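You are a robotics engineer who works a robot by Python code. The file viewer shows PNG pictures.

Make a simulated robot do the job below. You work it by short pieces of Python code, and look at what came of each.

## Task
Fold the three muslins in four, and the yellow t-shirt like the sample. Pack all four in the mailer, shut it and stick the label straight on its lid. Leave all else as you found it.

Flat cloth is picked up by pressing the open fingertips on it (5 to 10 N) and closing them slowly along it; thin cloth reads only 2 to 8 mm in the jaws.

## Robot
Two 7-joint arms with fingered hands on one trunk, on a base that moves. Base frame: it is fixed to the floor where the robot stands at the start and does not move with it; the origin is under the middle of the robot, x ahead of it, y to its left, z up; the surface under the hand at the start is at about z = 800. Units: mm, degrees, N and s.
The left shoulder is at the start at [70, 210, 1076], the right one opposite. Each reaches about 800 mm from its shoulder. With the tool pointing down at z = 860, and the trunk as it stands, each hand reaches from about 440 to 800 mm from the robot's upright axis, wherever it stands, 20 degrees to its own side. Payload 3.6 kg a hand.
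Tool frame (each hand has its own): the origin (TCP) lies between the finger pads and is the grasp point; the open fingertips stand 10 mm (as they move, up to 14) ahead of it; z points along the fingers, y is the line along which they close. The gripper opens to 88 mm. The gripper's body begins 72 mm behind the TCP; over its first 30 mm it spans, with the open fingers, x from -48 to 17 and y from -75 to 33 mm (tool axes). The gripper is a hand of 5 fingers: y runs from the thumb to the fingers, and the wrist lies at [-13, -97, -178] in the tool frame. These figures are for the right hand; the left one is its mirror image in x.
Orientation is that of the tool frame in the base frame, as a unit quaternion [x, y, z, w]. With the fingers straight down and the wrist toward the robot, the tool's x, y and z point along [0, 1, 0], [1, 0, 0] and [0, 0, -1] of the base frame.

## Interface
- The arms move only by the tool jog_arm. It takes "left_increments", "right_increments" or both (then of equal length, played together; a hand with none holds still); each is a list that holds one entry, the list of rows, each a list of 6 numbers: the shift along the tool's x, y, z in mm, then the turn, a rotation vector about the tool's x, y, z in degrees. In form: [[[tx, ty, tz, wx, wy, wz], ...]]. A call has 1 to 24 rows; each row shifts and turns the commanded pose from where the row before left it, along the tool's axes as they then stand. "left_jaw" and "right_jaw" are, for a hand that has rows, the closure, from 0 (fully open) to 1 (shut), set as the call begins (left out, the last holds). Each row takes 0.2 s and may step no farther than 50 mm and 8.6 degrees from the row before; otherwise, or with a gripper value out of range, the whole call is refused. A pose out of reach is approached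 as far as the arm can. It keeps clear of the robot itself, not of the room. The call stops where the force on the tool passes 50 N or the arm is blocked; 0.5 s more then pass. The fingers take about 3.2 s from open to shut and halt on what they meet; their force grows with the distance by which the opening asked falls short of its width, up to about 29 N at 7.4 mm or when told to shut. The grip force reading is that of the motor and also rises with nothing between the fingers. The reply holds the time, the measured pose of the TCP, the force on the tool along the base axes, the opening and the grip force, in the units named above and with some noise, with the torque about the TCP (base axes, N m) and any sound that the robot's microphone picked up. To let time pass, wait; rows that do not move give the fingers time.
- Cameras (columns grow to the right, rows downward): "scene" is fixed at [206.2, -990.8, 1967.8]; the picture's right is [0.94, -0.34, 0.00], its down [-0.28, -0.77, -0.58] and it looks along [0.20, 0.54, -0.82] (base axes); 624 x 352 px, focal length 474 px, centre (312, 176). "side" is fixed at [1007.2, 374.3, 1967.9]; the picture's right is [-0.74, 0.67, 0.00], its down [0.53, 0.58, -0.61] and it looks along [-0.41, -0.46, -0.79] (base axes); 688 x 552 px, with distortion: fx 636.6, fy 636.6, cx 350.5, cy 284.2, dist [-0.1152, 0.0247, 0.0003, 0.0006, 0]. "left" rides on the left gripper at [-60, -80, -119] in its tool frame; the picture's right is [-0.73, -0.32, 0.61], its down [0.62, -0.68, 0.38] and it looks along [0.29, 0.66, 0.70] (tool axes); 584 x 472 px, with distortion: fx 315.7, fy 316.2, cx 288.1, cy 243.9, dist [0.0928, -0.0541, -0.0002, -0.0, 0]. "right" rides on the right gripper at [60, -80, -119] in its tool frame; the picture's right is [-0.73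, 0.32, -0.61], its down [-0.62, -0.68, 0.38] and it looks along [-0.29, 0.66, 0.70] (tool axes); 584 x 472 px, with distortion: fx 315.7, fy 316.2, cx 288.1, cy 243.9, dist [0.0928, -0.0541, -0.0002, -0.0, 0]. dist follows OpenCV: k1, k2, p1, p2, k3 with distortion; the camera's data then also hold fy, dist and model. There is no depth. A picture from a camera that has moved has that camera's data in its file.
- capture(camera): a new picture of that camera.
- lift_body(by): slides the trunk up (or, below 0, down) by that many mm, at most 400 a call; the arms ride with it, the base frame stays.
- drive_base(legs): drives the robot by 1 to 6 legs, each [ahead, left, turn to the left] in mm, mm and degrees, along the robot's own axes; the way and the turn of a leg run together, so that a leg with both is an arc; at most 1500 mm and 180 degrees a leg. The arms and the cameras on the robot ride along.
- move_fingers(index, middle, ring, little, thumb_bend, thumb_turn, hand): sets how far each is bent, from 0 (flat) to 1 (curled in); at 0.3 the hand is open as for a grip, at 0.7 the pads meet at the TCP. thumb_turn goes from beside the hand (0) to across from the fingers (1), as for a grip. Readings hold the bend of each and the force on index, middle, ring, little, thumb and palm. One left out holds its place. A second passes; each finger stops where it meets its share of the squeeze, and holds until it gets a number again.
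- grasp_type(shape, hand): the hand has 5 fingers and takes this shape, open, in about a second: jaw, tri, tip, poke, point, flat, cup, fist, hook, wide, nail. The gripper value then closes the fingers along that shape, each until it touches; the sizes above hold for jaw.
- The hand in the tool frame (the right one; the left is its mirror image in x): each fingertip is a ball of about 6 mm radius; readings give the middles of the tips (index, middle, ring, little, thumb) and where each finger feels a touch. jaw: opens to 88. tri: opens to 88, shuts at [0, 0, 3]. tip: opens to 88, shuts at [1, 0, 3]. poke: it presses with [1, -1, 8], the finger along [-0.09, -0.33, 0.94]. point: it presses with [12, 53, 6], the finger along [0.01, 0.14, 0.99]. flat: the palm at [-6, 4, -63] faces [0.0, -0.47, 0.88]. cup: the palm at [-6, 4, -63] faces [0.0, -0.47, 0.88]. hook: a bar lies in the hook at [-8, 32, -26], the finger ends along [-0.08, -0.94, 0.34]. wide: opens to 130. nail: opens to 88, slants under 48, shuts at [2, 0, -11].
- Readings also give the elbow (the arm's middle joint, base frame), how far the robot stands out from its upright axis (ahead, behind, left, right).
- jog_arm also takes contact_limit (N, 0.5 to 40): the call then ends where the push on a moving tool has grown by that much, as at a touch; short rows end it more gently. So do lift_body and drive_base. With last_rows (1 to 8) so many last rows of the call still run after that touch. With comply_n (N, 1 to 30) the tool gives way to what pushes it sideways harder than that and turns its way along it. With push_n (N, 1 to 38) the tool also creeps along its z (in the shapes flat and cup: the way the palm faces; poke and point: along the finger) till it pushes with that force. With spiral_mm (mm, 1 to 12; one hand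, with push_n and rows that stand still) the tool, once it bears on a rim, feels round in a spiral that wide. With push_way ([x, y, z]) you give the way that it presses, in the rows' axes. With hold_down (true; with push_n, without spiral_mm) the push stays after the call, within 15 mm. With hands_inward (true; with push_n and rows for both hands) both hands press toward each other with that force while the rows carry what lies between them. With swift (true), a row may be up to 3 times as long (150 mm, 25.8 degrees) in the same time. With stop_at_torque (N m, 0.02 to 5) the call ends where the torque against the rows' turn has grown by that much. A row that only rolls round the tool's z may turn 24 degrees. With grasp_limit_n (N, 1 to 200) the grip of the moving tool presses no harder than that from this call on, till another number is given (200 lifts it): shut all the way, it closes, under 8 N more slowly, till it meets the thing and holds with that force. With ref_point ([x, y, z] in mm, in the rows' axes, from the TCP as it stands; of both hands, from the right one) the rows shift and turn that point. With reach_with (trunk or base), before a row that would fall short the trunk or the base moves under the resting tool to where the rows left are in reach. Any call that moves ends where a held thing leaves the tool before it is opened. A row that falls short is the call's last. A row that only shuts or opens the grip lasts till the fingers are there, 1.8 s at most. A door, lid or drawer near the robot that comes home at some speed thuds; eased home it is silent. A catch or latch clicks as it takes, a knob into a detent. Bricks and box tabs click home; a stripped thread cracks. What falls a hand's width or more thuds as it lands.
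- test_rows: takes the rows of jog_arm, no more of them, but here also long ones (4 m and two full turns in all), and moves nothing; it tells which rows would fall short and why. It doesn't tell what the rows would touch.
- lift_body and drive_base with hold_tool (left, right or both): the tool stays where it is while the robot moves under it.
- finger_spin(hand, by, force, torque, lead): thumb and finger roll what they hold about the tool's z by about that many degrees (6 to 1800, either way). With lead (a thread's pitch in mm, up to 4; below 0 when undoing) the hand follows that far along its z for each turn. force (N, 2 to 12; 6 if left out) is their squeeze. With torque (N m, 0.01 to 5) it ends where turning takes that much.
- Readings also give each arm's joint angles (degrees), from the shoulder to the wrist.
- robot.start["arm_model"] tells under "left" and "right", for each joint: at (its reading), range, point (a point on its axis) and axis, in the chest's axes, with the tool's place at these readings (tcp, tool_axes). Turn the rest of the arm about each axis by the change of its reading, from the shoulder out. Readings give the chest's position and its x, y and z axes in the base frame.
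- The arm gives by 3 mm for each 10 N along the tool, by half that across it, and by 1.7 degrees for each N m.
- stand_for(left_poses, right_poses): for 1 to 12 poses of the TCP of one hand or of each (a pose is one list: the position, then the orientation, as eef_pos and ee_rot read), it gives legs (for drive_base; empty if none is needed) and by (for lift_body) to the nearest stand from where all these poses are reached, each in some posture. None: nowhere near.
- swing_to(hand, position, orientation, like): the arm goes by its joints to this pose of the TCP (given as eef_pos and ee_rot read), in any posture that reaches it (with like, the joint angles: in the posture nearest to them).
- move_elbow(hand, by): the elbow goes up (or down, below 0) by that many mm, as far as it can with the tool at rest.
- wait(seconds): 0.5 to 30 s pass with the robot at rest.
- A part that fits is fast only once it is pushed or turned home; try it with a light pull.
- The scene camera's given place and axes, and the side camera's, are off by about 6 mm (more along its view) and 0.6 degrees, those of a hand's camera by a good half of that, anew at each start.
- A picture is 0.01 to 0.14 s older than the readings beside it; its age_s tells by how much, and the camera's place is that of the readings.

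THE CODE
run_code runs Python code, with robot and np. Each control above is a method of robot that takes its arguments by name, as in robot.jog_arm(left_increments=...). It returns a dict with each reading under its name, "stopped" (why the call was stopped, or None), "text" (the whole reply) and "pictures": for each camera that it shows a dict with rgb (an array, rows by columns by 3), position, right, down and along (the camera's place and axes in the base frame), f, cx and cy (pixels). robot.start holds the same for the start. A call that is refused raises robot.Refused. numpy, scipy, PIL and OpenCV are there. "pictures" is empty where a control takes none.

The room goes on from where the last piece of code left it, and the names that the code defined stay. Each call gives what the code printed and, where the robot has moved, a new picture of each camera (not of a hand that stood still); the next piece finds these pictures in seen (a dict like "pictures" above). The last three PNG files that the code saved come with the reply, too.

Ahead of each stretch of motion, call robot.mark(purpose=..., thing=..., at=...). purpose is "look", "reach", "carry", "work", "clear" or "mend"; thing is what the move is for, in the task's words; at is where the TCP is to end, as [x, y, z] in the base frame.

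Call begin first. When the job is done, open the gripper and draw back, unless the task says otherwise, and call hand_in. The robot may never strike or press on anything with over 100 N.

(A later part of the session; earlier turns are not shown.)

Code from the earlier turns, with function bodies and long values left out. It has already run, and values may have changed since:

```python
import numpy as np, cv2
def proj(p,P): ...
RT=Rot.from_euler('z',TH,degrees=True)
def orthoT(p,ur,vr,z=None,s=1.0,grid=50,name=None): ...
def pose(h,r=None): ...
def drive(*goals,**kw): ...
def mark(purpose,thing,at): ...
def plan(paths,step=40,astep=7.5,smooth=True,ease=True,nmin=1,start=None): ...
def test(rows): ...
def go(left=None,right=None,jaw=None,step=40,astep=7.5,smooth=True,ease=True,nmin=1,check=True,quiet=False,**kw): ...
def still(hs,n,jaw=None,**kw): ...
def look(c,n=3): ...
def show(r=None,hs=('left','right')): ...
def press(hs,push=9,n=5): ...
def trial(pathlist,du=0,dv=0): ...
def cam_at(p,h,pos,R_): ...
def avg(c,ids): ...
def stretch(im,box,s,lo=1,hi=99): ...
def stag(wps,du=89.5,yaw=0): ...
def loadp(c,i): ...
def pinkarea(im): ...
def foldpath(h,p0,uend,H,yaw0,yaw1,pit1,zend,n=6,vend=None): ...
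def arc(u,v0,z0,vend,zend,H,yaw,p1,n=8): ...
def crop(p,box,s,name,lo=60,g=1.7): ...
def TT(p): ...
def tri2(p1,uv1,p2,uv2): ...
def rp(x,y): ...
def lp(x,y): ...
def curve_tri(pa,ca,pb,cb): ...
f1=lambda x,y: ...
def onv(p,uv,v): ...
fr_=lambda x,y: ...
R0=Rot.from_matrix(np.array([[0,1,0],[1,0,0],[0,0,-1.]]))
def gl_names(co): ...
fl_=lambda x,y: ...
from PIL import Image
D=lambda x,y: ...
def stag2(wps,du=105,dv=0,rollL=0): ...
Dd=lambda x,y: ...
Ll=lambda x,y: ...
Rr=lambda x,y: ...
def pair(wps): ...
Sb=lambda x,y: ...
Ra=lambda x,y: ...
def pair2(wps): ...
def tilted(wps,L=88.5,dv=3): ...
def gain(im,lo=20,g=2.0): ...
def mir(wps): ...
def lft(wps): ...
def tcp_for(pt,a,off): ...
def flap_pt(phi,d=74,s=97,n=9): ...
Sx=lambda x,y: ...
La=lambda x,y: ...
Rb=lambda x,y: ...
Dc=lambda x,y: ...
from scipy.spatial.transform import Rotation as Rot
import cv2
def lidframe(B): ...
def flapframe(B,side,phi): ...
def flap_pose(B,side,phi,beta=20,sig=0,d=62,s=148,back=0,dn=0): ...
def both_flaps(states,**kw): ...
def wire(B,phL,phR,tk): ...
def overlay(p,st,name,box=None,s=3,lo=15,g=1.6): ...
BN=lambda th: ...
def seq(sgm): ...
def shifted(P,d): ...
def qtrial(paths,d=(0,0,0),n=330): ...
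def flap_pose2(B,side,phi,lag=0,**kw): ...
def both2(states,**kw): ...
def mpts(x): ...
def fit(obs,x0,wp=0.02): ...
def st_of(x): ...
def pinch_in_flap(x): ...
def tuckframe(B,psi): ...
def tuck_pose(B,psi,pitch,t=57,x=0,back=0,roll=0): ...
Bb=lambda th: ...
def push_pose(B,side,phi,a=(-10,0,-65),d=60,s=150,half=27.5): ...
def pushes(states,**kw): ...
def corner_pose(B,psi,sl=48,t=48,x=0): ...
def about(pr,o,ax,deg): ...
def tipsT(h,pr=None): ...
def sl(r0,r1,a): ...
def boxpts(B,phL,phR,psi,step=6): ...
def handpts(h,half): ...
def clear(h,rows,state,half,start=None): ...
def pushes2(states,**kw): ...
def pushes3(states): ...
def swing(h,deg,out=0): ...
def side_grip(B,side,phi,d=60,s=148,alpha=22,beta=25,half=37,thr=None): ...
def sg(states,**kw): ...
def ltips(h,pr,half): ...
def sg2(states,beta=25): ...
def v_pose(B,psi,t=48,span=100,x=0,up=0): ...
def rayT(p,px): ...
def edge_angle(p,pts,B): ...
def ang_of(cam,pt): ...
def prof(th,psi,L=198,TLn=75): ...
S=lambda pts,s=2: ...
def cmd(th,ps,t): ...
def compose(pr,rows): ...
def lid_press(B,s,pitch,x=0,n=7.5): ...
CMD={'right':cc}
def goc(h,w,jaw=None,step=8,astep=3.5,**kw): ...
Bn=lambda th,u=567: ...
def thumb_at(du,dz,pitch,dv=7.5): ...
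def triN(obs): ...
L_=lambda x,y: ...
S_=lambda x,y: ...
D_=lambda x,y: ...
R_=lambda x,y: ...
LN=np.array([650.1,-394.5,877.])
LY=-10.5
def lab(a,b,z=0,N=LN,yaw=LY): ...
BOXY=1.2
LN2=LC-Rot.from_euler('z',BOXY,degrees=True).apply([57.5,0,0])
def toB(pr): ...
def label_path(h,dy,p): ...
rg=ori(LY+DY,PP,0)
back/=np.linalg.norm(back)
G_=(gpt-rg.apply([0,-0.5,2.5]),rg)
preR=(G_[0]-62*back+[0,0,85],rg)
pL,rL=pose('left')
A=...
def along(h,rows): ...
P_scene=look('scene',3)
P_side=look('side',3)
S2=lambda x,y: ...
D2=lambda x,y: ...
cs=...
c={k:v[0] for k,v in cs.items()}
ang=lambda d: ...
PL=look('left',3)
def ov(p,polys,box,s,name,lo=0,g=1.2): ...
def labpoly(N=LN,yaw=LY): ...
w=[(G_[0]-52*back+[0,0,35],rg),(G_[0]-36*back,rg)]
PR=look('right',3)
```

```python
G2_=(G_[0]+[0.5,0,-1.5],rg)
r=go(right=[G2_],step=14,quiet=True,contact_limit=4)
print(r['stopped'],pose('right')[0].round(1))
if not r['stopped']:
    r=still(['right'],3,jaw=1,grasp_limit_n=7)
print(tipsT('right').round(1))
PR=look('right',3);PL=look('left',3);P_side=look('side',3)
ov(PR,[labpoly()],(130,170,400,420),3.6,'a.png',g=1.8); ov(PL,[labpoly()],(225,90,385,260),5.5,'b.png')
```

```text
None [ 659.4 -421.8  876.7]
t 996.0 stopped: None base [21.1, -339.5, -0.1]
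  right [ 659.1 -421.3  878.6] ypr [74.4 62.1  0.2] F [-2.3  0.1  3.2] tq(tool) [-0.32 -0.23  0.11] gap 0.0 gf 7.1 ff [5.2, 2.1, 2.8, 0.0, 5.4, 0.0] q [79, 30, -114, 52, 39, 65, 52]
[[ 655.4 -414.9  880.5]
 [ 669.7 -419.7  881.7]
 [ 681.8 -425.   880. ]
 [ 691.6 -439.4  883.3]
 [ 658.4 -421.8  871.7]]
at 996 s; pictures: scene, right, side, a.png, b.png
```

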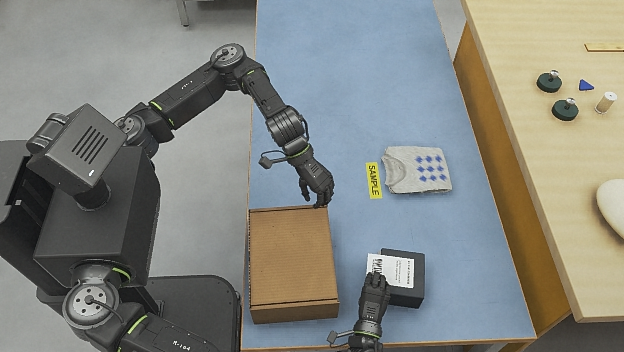

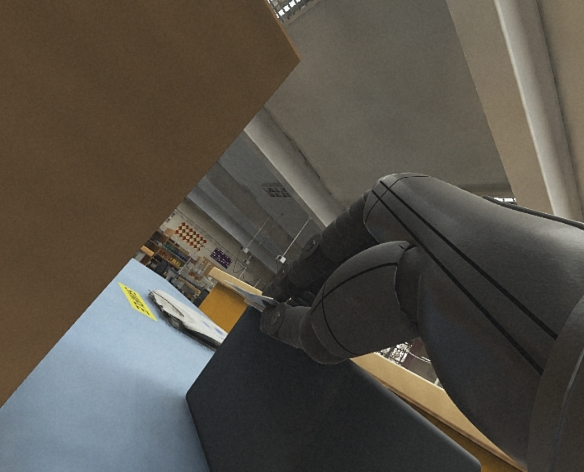

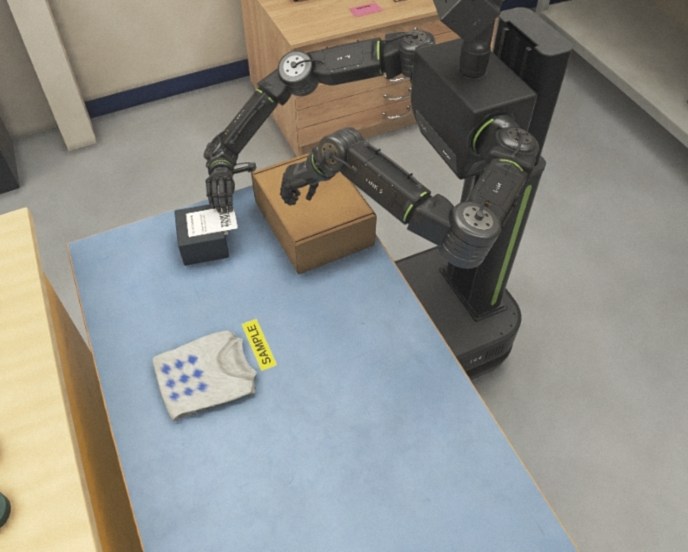

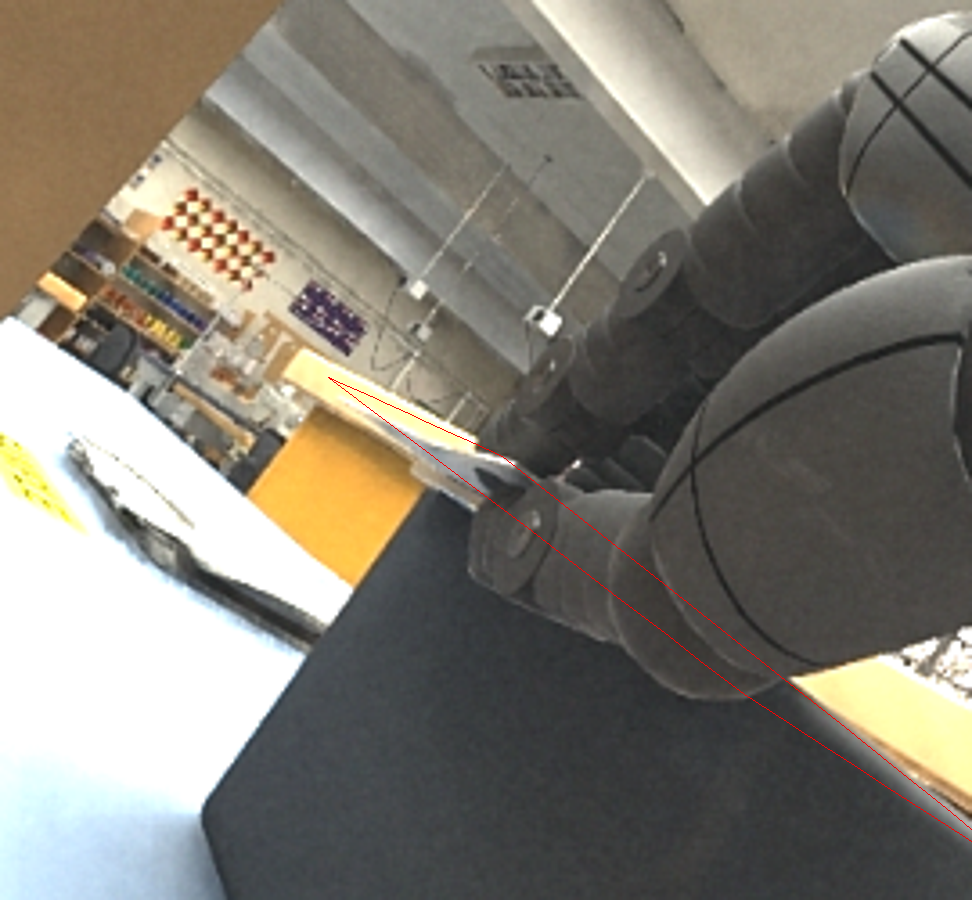

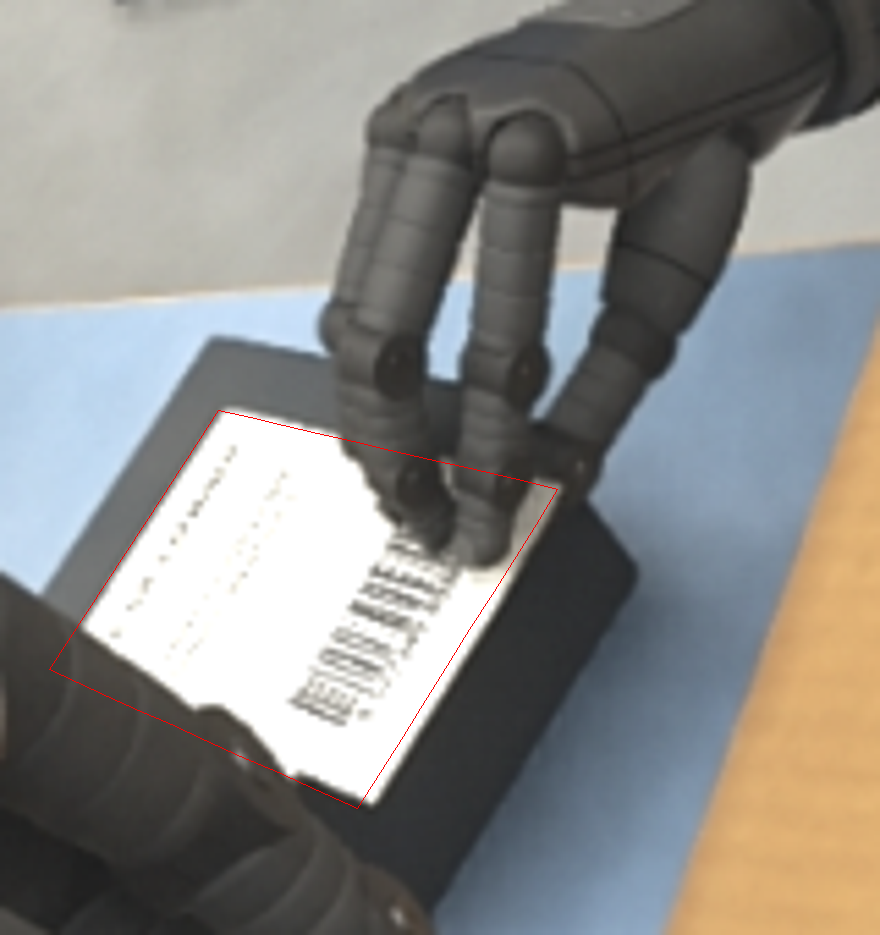

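```python
CMD['right']=G2_
ea=Rot.from_euler('z',LY,degrees=True).apply([1,0,0]); eb=Rot.from_euler('z',LY,degrees=True).apply([0,1,0])
mark('carry','label',lab(13,-23,16,LN2,BOXY))
r=goc('right',[(G2_[0]+[0,0,17]+2*ea,rg)],step=5,contact_limit=10); show(None,['right'])
PR=look('right',3);PL=look('left',3);P_side=look('side',3)
ov(PR,[labpoly()],(130,170,400,440),3.4,'a.png',g=1.8); ov(PL,[labpoly()],(225,90,385,260),5.5,'b.png')
```

```text
t 997.6 stopped: None base [21.1, -339.5, -0.1]
  right [ 661.4 -420.9  893.8] ypr [74.2 61.9  0.5] F [-0.9  2.8 -2.1] tq(tool) [-0.36 -0.17  0.17] gap 0.0 gf 6.7 ff [4.1, 0.7, 0.7, 0.0, 5.0, 0.0] q [82, 31, -116, 54, 41, 64, 52]
at 998 s; pictures: scene, right, side, a.png, b.png
```

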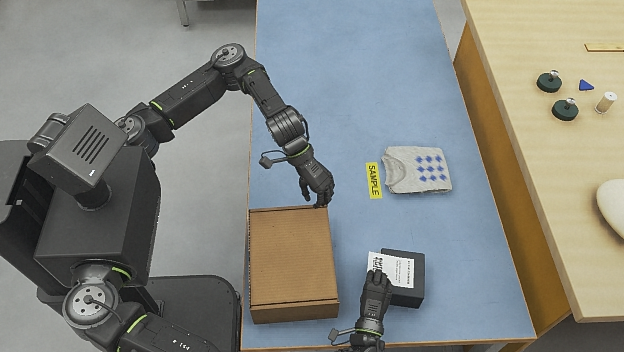

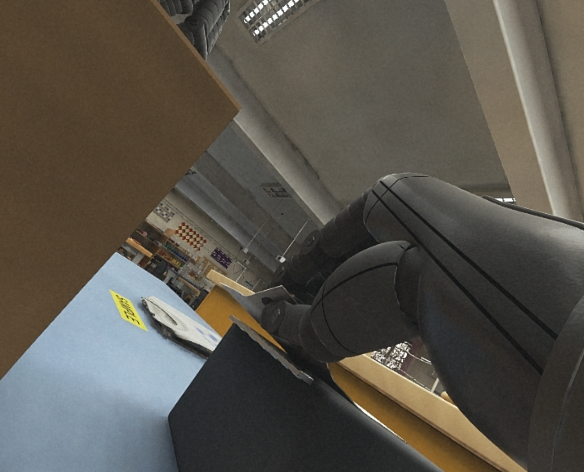

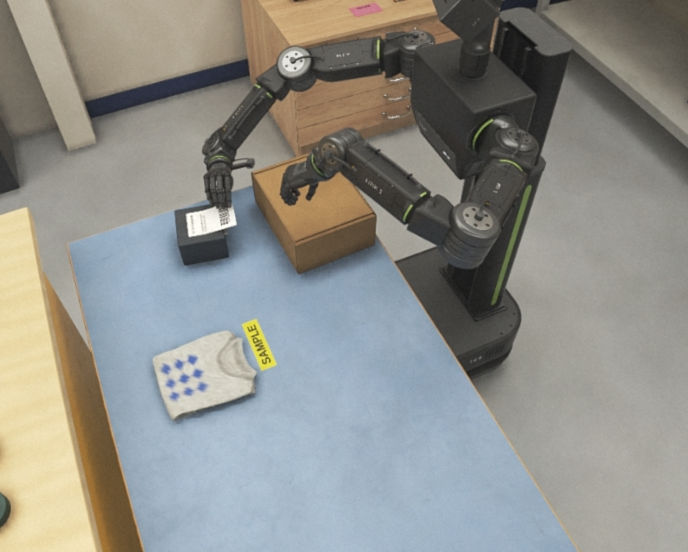

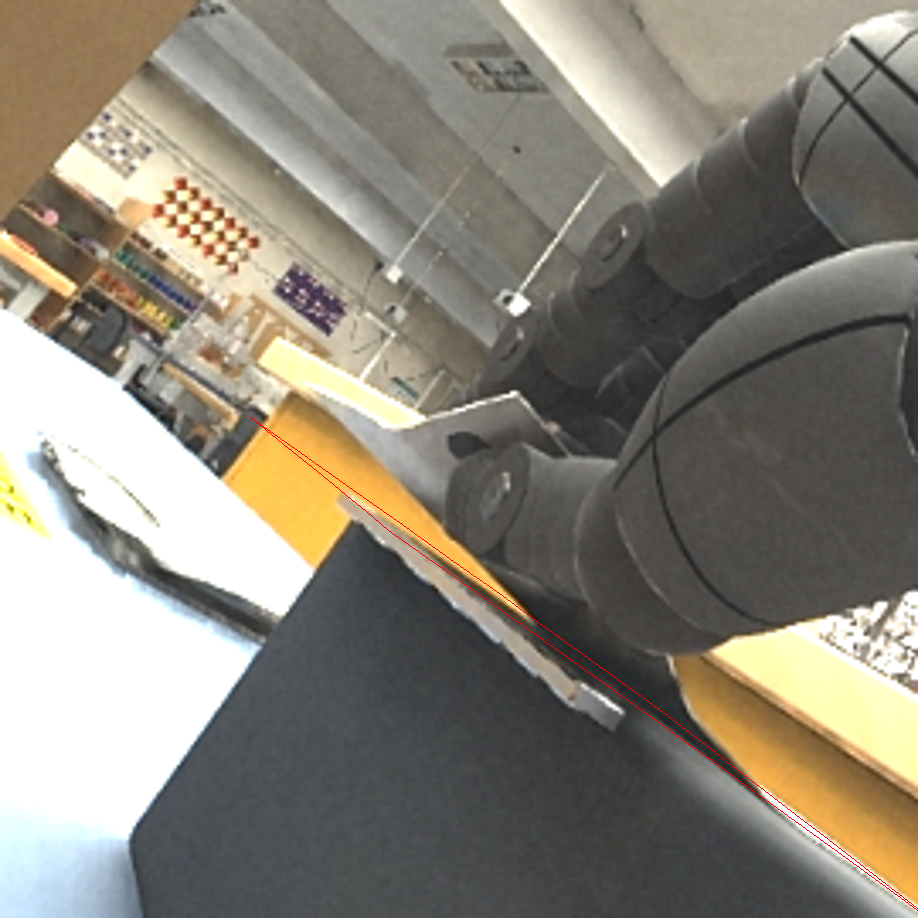

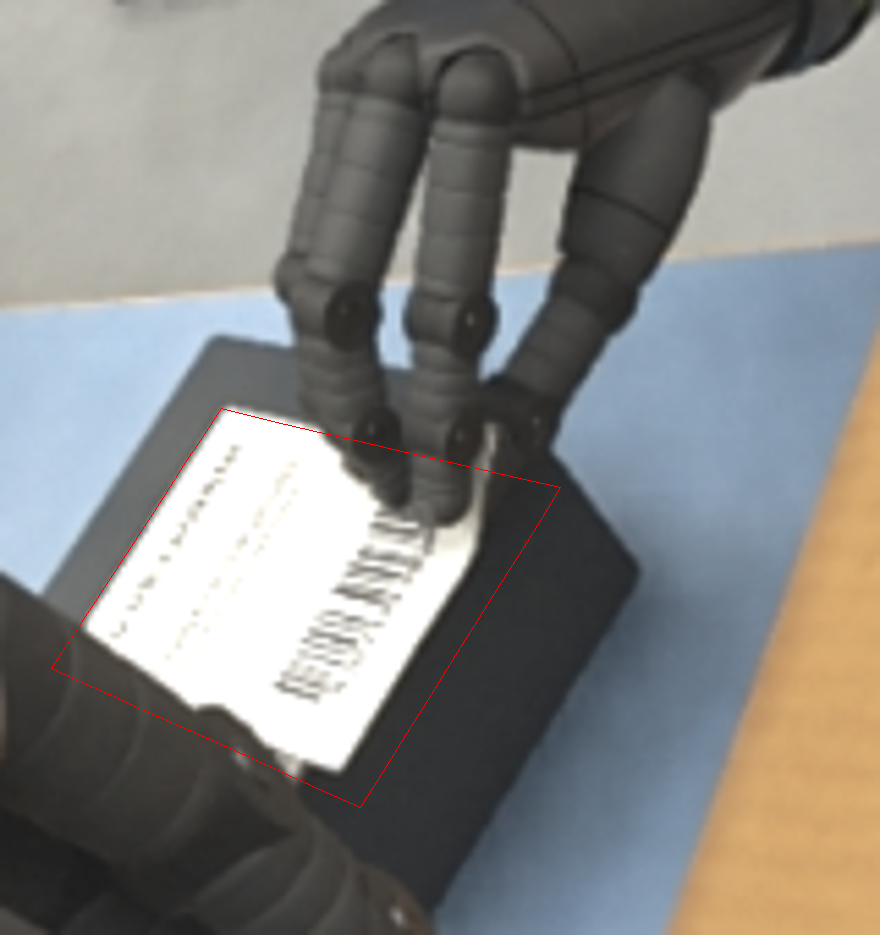

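```python
r=goc('right',[(G2_[0]+[0,0,42]+8*ea+2*eb,rg),(G2_[0]+[0,0,72]+16*ea+3*eb,rg),(G2_[0]+[0,0,95]+14*ea+3*eb,rg)],step=7); show(None,['right'])
PR=look('right',3);PL=look('left',3);P_side=look('side',3);P_scene=look('scene',3)
ov(PR,[labpoly()],(130,200,430,472),3.2,'a.png',g=1.6); ov(PL,[labpoly()],(205,20,385,260),4,'b.png')
a=Image.fromarray(gain(P_scene['rgb'],0,1.3)).crop((355,238,435,318)).resize((560,560),Image.BICUBIC)
b=Image.fromarray(gain(P_side['rgb'],0,1.3)).crop((160,160,260,260)).resize((560,560),Image.BICUBIC)
Image.fromarray(np.hstack([np.array(a),np.array(b)])).save('c.png')
```

```text
t 1000.8 stopped: None base [21.1, -339.5, -0.1]
  right [ 674.  -421.   971.9] ypr [74.1 62.   0.5] F [-1.   0.4 -1.3] tq(tool) [-0.19 -0.15  0.14] gap 0.0 gf 7.7 ff [4.0, 0.6, 0.8, 0.1, 5.5, 0.1] q [91, 33, -115, 58, 39, 59, 60]
at 1001 s; pictures: scene, right, side, a.png, b.png, c.png
```

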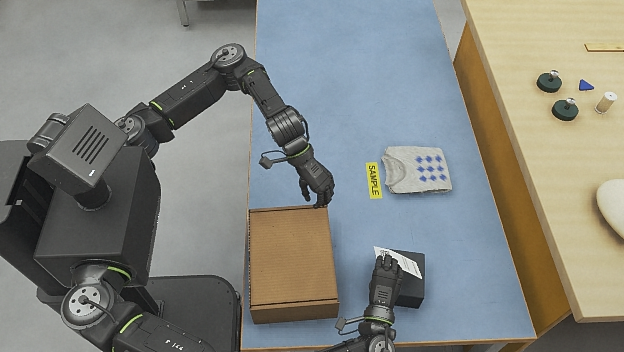

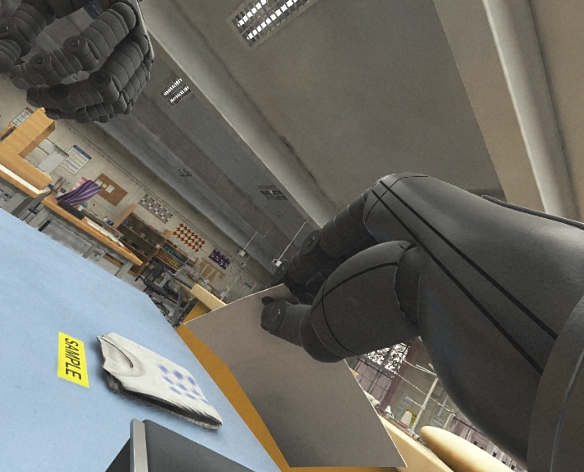

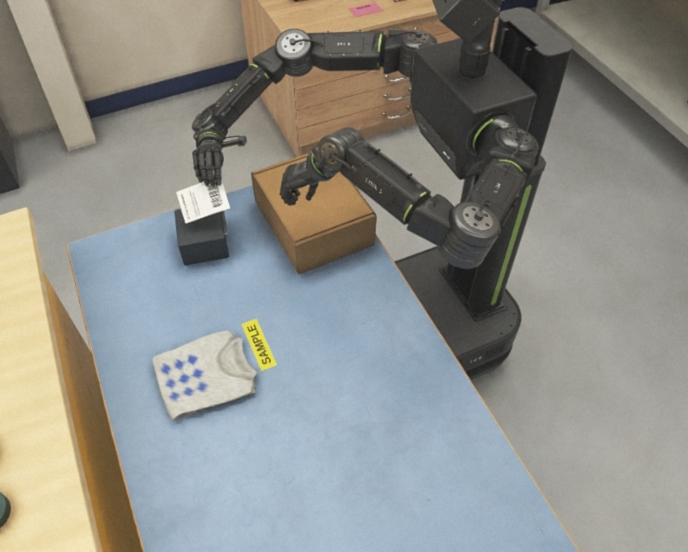

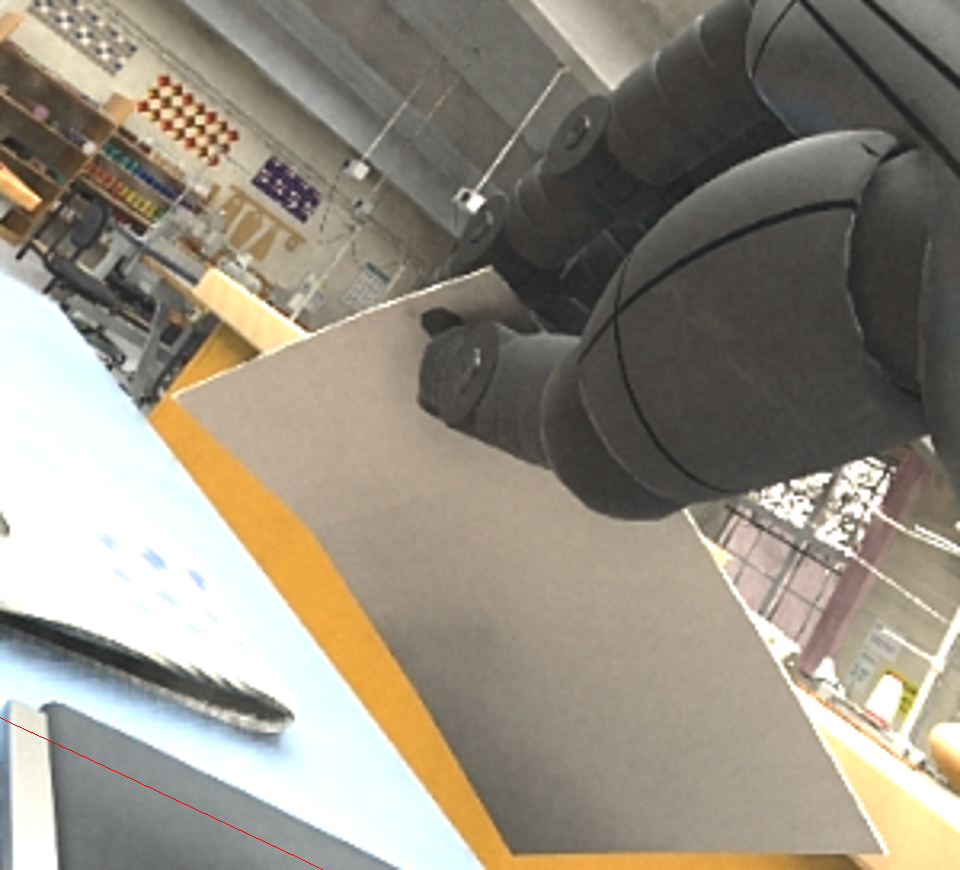

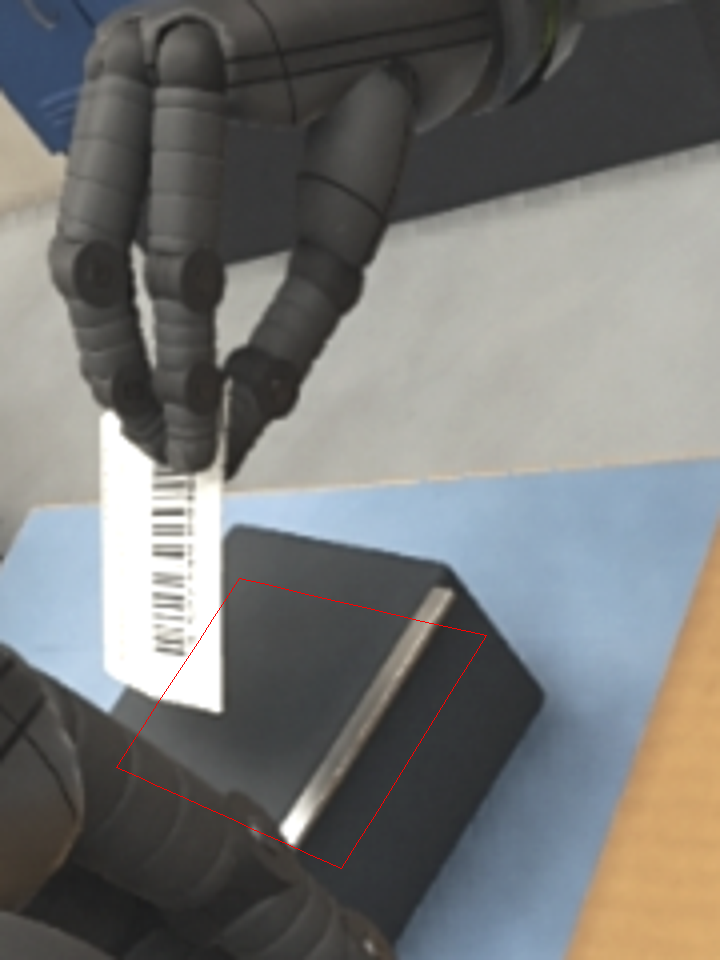

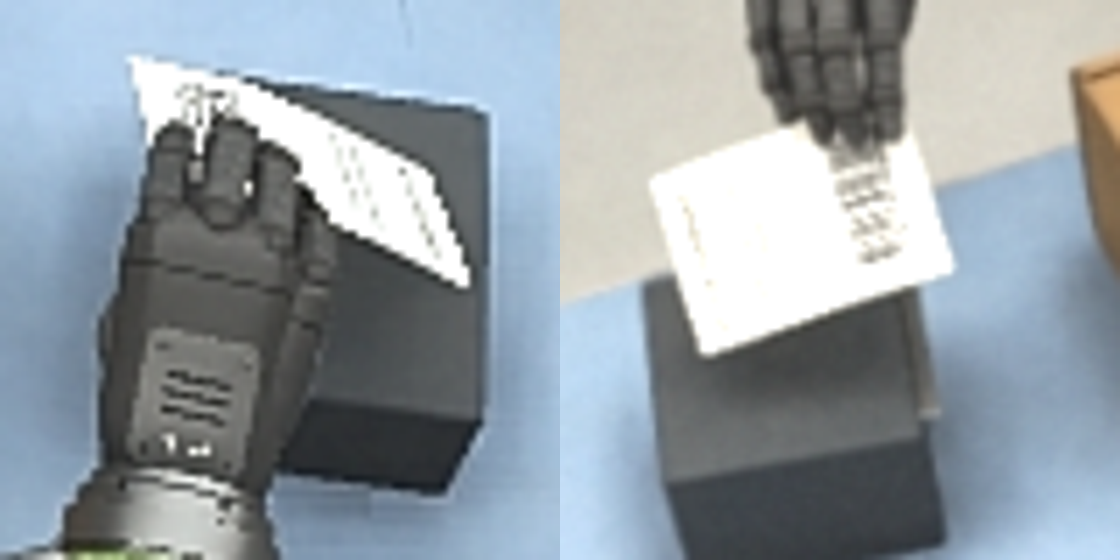

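```python
R3=lambda x,y:(PR,(130+x/3.2-.5,200+y/3.2-.5)); L3=lambda x,y:(PL,(205+x/4-.5,20+y/4-.5)); S3=lambda x,y:(P_scene,(355+x/7-.5,238+y/7-.5)); D3=lambda x,y:(P_side,(160+(x-560)/5.6-.5,160+y/5.6-.5))
Q={'nR':triN([R3(490,268),L3(229,380)]),'nL':triN([R3(174,397),L3(220,712),S3(129,56),D3(955,270)]),'fL':triN([R3(512,855),L3(106,668),S3(430,172),D3(703,358)]),'fR':triN([R3(886,853),L3(103,413),S3(471,289),D3(650,182)])}
for k,v in Q.items(): print(k,v)
q={k:v[0] for k,v in Q.items()}
print([np.linalg.norm(q[a]-q[b]).round(1) for a,b in (('nR','nL'),('fR','fL'),('nR','fR'),('nL','fL'))])
pH,rH=pose('right'); qT={k:rH.inv().apply(v-pH) for k,v in q.items()}; print({k:v.round(1) for k,v in qT.items()})
ax_a=(q['fL']+q['fR']-q['nL']-q['nR']); ax_a/=np.linalg.norm(ax_a); ax_b=(q['fL']+q['nL']-q['fR']-q['nR']); ax_b/=np.linalg.norm(ax_b); nrm=np.cross(ax_a,ax_b)
print(ax_a.round(3),ax_b.round(3),nrm.round(3),'tilt',np.degrees(np.arccos(nrm[2]/np.linalg.norm(nrm))))
print(tipsT('right').round(1))
```

```text
nR (array([ 660.1, -432. ,  978. ]), [0.3, 0.5])
nL (array([ 664.7, -369.5,  935.4]), [1.2, 1.7, 2.7, 1.8])
fL (array([ 767. , -399.8,  901.8]), [0.5, 1.3, 1.8, 2.1])
fR (array([ 762.3, -461. ,  946.3]), [0.3, 1.2, 1.5, 2.7])
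[np.float64(75.8), np.float64(75.8), np.float64(110.9), np.float64(111.9)]
{'nR': array([ 10.5,  -1.4, -15.5]), 'nL': array([ 22.6, -10.2,  58.8]), 'fL': array([-84.2, -40.4,  72.7]), 'fR': array([-95.9, -29.3,  -1.4])}
[ 0.918 -0.266 -0.293] [ 0.061  0.816 -0.575] [0.392 0.51  0.766] tilt 40.02840043277179
[[ 669.9 -414.8  972.7]
 [ 685.  -420.2  973.3]
 [ 695.6 -425.4  973.6]
 [ 705.3 -438.5  976.8]
 [ 672.2 -421.4  965.1]]
at 1001 s; pictures: none, as the robot has not moved
```

```python
def flat_yaw(a,b):
    n=np.cross(a,b); n/=np.linalg.norm(n); ax=np.cross(n,[0,0,1]); Qf=Rot.from_rotvec(ax/np.linalg.norm(ax)*np.arccos(n[2]))
    a2,b2=Qf.apply(a),Qf.apply(b); return (ang(a2)+ang(b2)-90)/2
print('flat yaw now',flat_yaw(ax_a,ax_b))
BOXY=2.8; LC=np.array([468,-365,907.]); EA=Rot.from_euler('z',BOXY,degrees=True).apply([1,0,0]); EB=Rot.from_euler('z',BOXY,degrees=True).apply([0,1,0])
Q1=Rot.from_rotvec(np.radians(3)*ea)*Rot.from_rotvec(-np.radians(9)*eb)
dl=BOXY-flat_yaw(Q1.apply(ax_a),Q1.apply(ax_b)); Q2=Rot.from_euler('z',dl,degrees=True)*Q1; rP=Q2*rH
e=(rP*R0.inv()).as_euler('ZYX',degrees=True); print('turn',dl,'ypr',e[0],-e[1],e[2],Q2.apply(ax_a).round(2),Q2.apply(ax_b).round(2))
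FLt=LC+56*EA+38*EB
hov=(FLt+[0,0,8]-rP.apply(qT['fL']),rP); print('hover',hov[0].round(1),{k:(hov[0]+rP.apply(v)).round(1) for k,v in qT.items()})
fin=(LC+(-56+13.5)*EA+(-38+14)*EB+[0,0,20],rP); print('final',fin[0].round(1))
for nm,pr in (('hover',hov),('final',fin)): print(nm,'cam',(pr[0]+rP.apply([60,-80,-119])).round(0),'wrist',(pr[0]+rP.apply([-13,-97,-178])).round(0),'thenar',(pr[0]+rP.apply([10,-50,-75])).round(0),'body',(pr[0]+rP.apply([17,-75,-102])).round(0))
w=[(pH+[-70,8,22],sl(rH,rP,0.4)),(hov[0]+[25,-2,28],rP),hov]
rows=plan({'right':w},step=25,start={'right':CMD['right']}); print(test(rows)); print(qtrial([{'right':w+[fin,(fin[0]-45*EB,rP),(fin[0]-90*EB+[0,0,60],rP)]}]))
print([ (pr[0]+pr[1].apply(qT['fL'])).round(0).tolist() for pr in along('right',rows['right'])])
```

```text
flat yaw now -10.680360151542246
turn 16.086958493120573 ypr 108.23931144581472 64.45825282215365 -19.95764529271474 [ 0.99  0.01 -0.15] [-0.08  0.84 -0.54]
hover [ 429.  -374.2  968.5] {'nR': array([ 417.9, -389. ,  972. ]), 'nL': array([ 411.5, -324.8,  932.1]), 'fL': array([ 522.1, -324.3,  915. ]), 'fR': array([ 527.7, -387.4,  956.7])}
final [ 426.7 -391.   927. ]
hover cam [ 373. -516.  936.] wrist [ 445. -576.  955.] thenar [ 421. -463.  952.] body [ 416. -498.  940.]
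final cam [ 371. -532.  894.] wrist [ 442. -593.  914.] thenar [ 419. -480.  911.] body [ 414. -515.  898.]
True
every row is in reach
[[759.0, -397.0, 910.0], [742.0, -392.0, 919.0], [720.0, -386.0, 926.0], [697.0, -379.0, 930.0], [674.0, -372.0, 933.0], [651.0, -364.0, 935.0], [628.0, -356.0, 936.0], [605.0, -348.0, 938.0], [583.0, -339.0, 940.0], [559.0, -331.0, 942.0], [536.0, -325.0, 940.0], [525.0, -324.0, 926.0], [523.0, -324.0, 915.0]]
at 1001 s; pictures: scene, side
```

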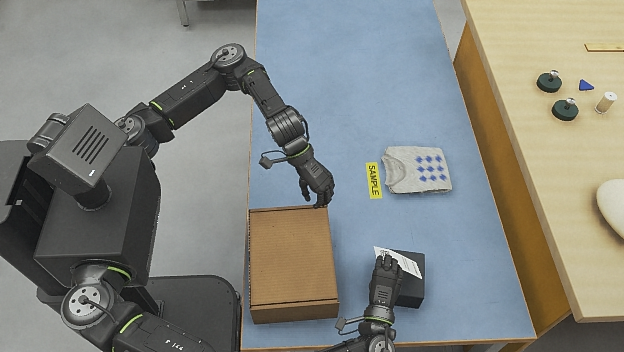

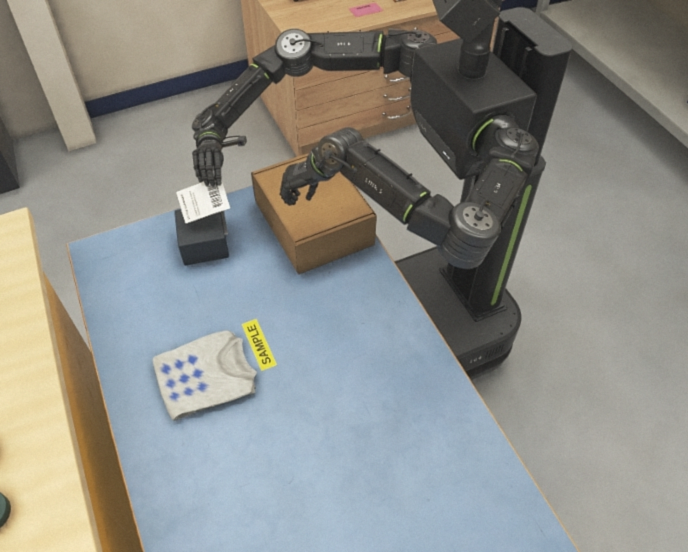

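```python
for nm,a,b in (('ip',(475,370),(268,385)),('mcp',(640,440),(325,270)),('thenar',(770,320),(355,170))):
    X,res=triN([R3(*a),L3(*b)]); t_=rH.inv().apply(X-pH); print(nm,t_.round(1),res,'dz at placing',rP.apply(t_).round(1))
hov=(FLt+[0,0,10]-rP.apply(qT['fL']),rP)
w=[(pH+[-70,8,22],sl(rH,rP,0.4)),(hov[0]+[25,-2,24],rP),hov]
mark('carry','label',fin[0])
r=goc('right',w,step=25,astep=6); show(None,['right'])
PR=look('right',3);PL=look('left',3);P_side=look('side',3);P_scene=look('scene',3)
tgt=[LC+a*EA+b*EB for a,b in ((-56,-38),(-56,38),(56,38),(56,-38),(-56,-38))]
ov(PR,[tgt],(130,200,430,472),3.2,'a.png',g=1.6); ov(PL,[tgt],(330,60,584,400),3,'b.png')
a=Image.fromarray(gain(P_scene['rgb'],0,1.2)).crop((260,225,340,305)).resize((560,560),Image.BICUBIC)
b=Image.fromarray(gain(P_side['rgb'],0,1.2)).crop((265,150,365,250)).resize((560,560),Image.BICUBIC)
Image.fromarray(np.hstack([np.array(a),np.array(b)])).save('c.png')
```

```text
ip [  7.2 -15.5 -17. ] [0.3, 0.5] dz at placing [ -6.  -21.9  -8.2]
mcp [  2.1 -28.1 -45.6] [0.4, 0.7] dz at placing [ -1.  -53.1  -7.2]
thenar [  8.4 -24.9 -66.3] [0.2, 0.3] dz at placing [ -8.9 -70.7   3.2]
t 1003.9 stopped: None base [21.1, -339.5, -0.1]
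  right [ 429.  -374.   970.7] ypr [107.6  64.8 -19.4] F [-0.5 -0.1 -1.4] tq(tool) [-0.25 -0.11  0.08] gap 0.0 gf 6.9 ff [4.2, 0.5, 0.9, 0.1, 5.5, 0.0] q [94, 57, -117, 116, 37, 47, 33]
at 1004 s; pictures: scene, right, side, a.png, b.png, c.png
```

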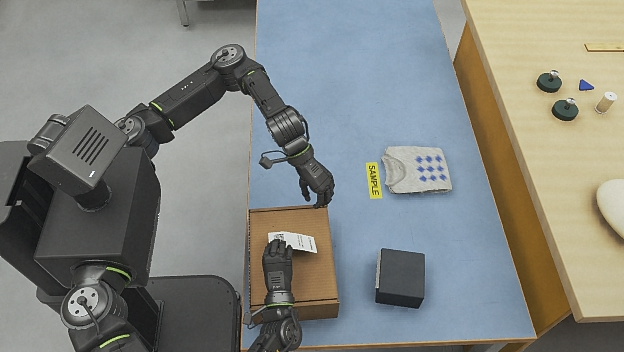

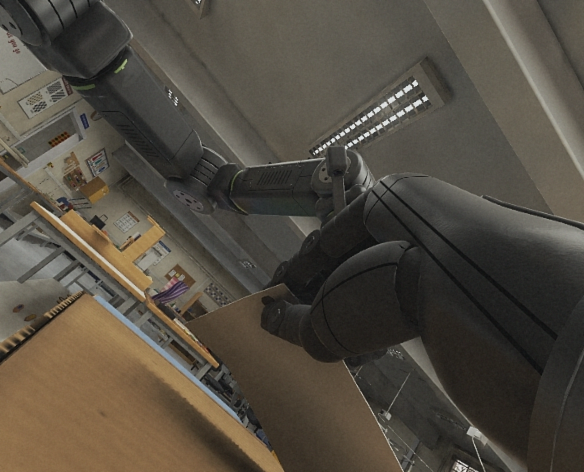

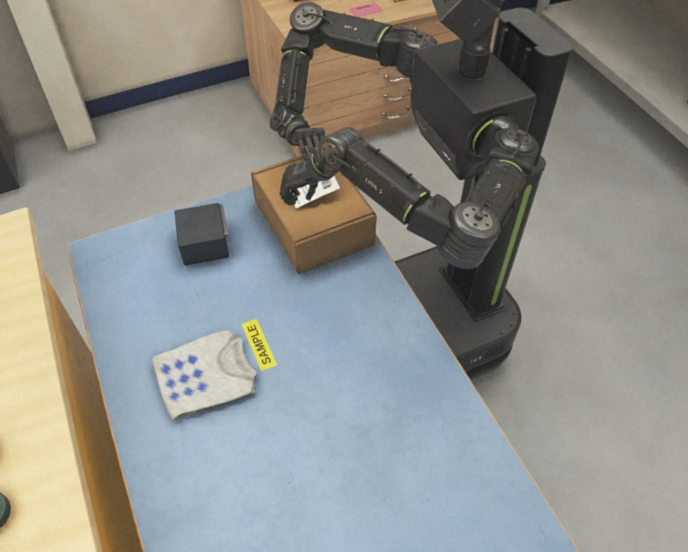

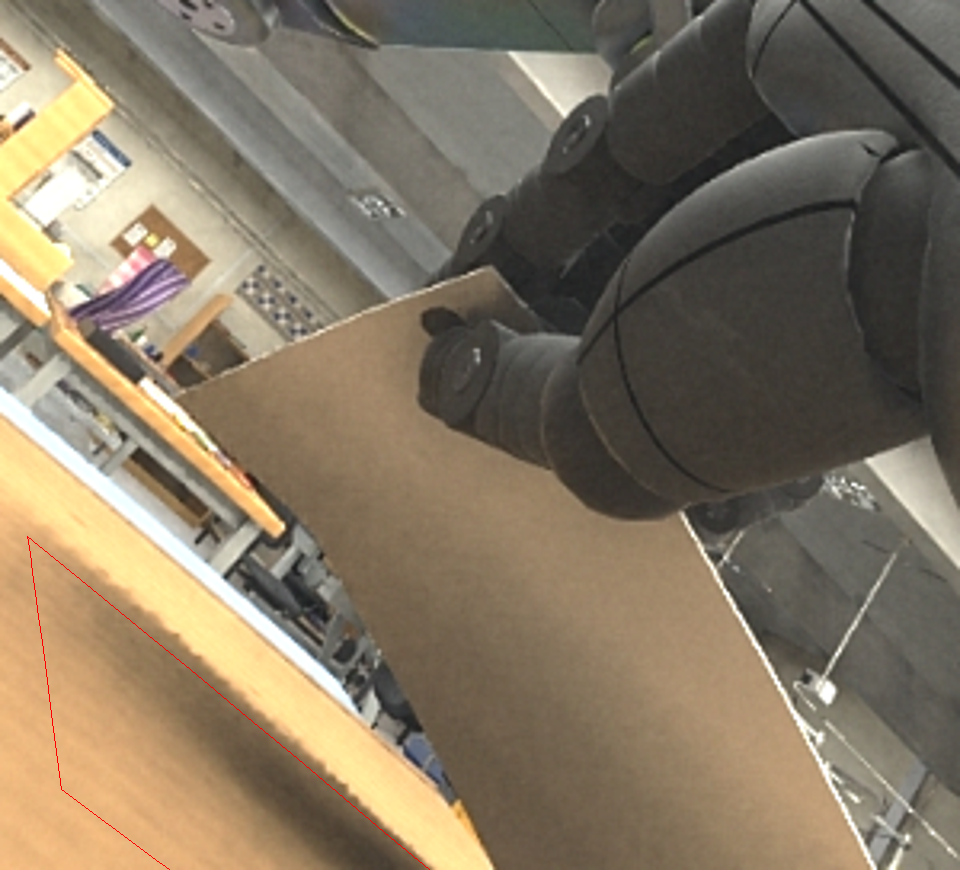

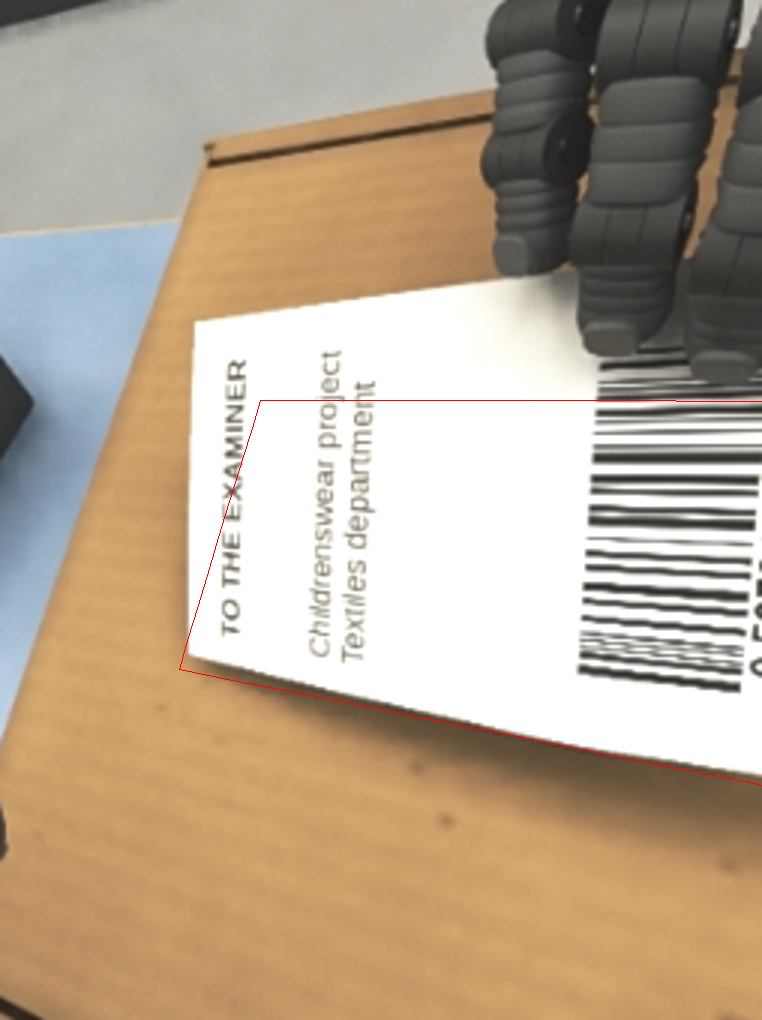

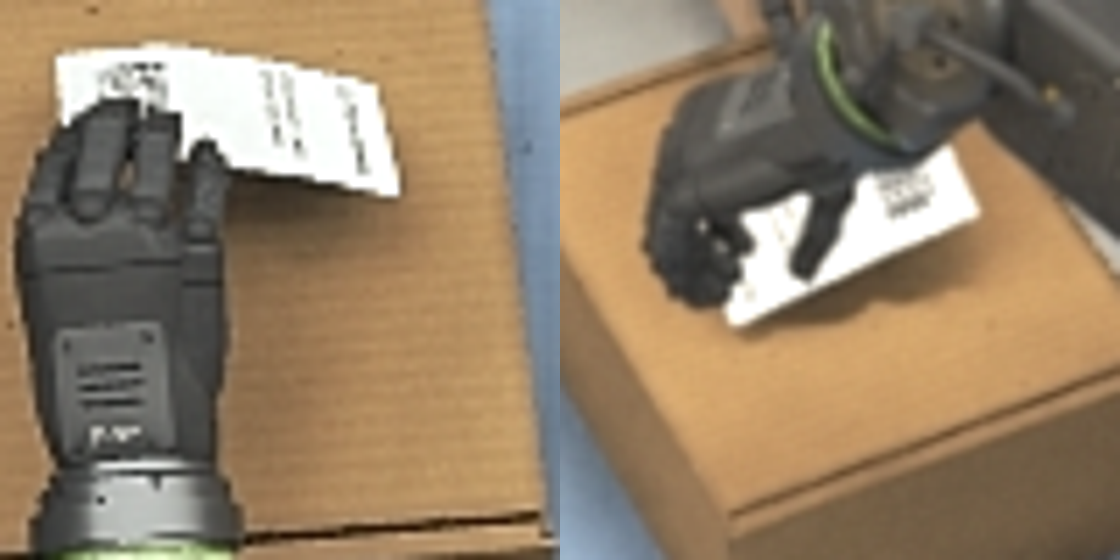

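```python
L4=lambda x,y:(PL,(330+x/3-.5,60+y/3-.5)); S4=lambda x,y:(P_scene,(260+x/7-.5,225+y/7-.5)); D4=lambda x,y:(P_side,(265+(x-560)/5.6-.5,150+y/5.6-.5))
R3=lambda x,y:(PR,(130+x/3.2-.5,200+y/3.2-.5))
Q={'nL':triN([R3(178,395),S4(55,55),D4(980,213)]),'nL2':triN([S4(55,55),D4(980,213)]),'fL':triN([L4(189,655),S4(378,88),D4(737,328)]),'fL2':triN([S4(378,88),D4(737,328)]),'fR':triN([L4(195,322),S4(402,198)])}
for k,v in Q.items(): print(k,v)
q={k:v[0] for k,v in Q.items()}; pH,rH=pose('right'); q['nR']=pH+rH.apply(qT['nR']); print(q['nR'].round(1))
ax_a=(q['fL']+q['fR']-q['nL']-q['nR']); ax_a/=np.linalg.norm(ax_a); ax_b=(q['fL']+q['nL']-q['fR']-q['nR']); ax_b/=np.linalg.norm(ax_b)
print(ax_a.round(3),ax_b.round(3),'flat yaw',flat_yaw(ax_a,ax_b),'left edge yaw',ang(q['fL']-q['nL']),ang(q['fL2']-q['nL2']))
cT=np.array([2.9,-1.0,3.0]); cp=pH+rH.apply(cT); print('pinch',cp.round(1),'to fL',(q['fL']-cp).round(1),np.linalg.norm(q['fL']-cp).round(1),np.hypot(103.5,60.8).round(1))
orthoT(PL,(340,600),(-520,-210),z=907,s=3,grid=25,name='a.png')
```

```text
nL (array([ 412.3, -323.1,  936.5]), [0.7, 1.9, 1.0])
nL2 (array([ 411.3, -323. ,  937.8]), [0.5, 0.7])
fL (array([ 520.3, -327.1,  911. ]), [0.9, 3.0, 0.6])
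fL2 (array([ 521.9, -326.4,  912.6]), [1.2, 1.6])
fR (array([ 526.5, -390.5,  953.6]), [0.7, 2.1])
[ 417.9 -388.7  974.2]
[ 0.978 -0.026 -0.208] [-0.078  0.847 -0.527] flat yaw 1.6426724326900555 left edge yaw -2.121096396661455 -1.760798545284273
pinch [ 426.4 -371.7  968.2] to fL [ 93.9  44.6 -57.2] 118.6 120.0
at 1004 s; pictures: a.png
```

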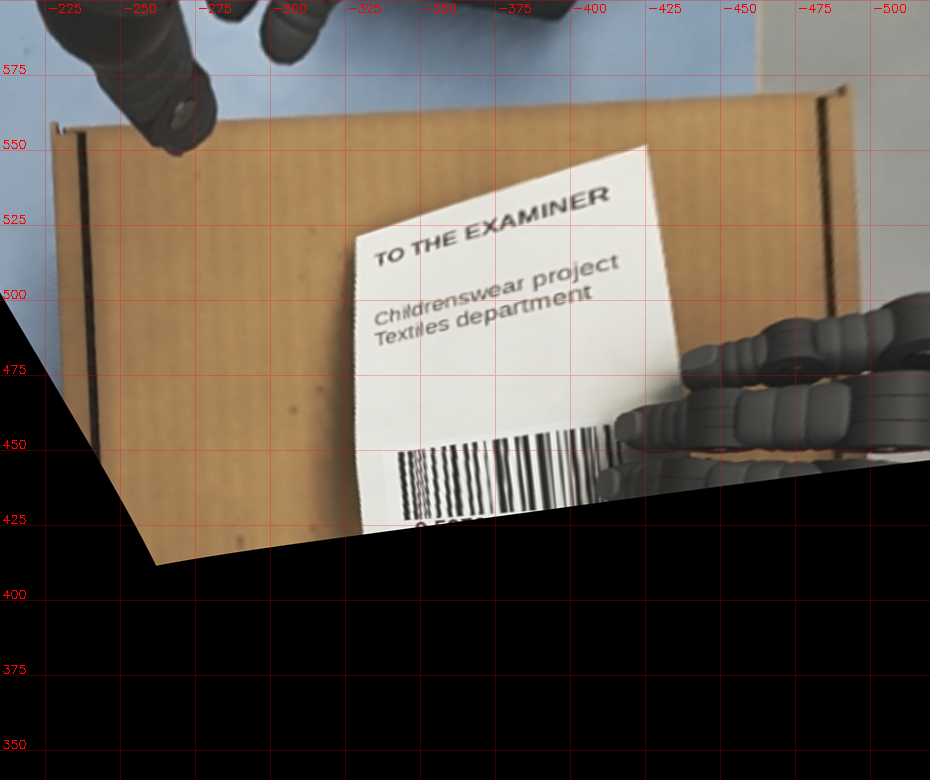

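```python
F=np.array([q['fL'][0]+0.5,q['fL'][1]-4,907.3])
def lay(a,b,h,roll):
    r_=Rot.from_rotvec(-np.radians(roll)*EB)*Rot.from_euler('z',1.2,degrees=True)*rP
    return (F+a*EA+b*EB+[0,0,h]-r_.apply(cT),r_)
w=[lay(-96,-40,59,0),lay(-100,-45.5,45,2),lay(-103,-50.5,30,4)]
for p,r_ in w: print(p.round(1),'cam',(p+r_.apply([60,-80,-119])).round(0))
r=goc('right',w,step=4.5,astep=2); show(None,['right'])
PL=look('left',3);P_side=look('side',3);P_scene=look('scene',3);PR=look('right',3)
orthoT(PL,(400,600),(-480,-260),z=907,s=4,grid=25,name='a.png')
tgt=[F+a*EA+b*EB for a,b in ((0,0),(-114,0),(-114,-77),(0,-77),(0,0))]
ov(PR,[tgt],(100,230,400,472),3.2,'b.png',g=1.6)
a=Image.fromarray(gain(P_scene['rgb'],0,1.2)).crop((260,225,340,305)).resize((560,560),Image.BICUBIC)
b=Image.fromarray(gain(P_side['rgb'],0,1.2)).crop((265,150,365,250)).resize((560,560),Image.BICUBIC)
Image.fromarray(np.hstack([np.array(a),np.array(b)])).save('c.png')
```

```text
[ 429.5 -378.   968.8] cam [ 377. -521.  936.]
[ 425.7 -383.7  954.9] cam [ 374. -526.  920.]
[ 422.8 -388.8  940. ] cam [ 373. -531.  903.]
t 1006.2 stopped: None base [21.1, -339.5, -0.1]
  right [ 423.3 -388.1  940.4] ypr [116.2  63.3 -27.8] F [-1.   1.1 -2. ] tq(tool) [-0.3  -0.15  0.13] gap 0.0 gf 7.0 ff [4.3, 0.7, 0.7, 0.1, 5.5, 0.0] q [90, 57, -118, 113, 32, 52, 29]
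at 1006 s; pictures: scene, right, side, a.png, b.png, c.png
```

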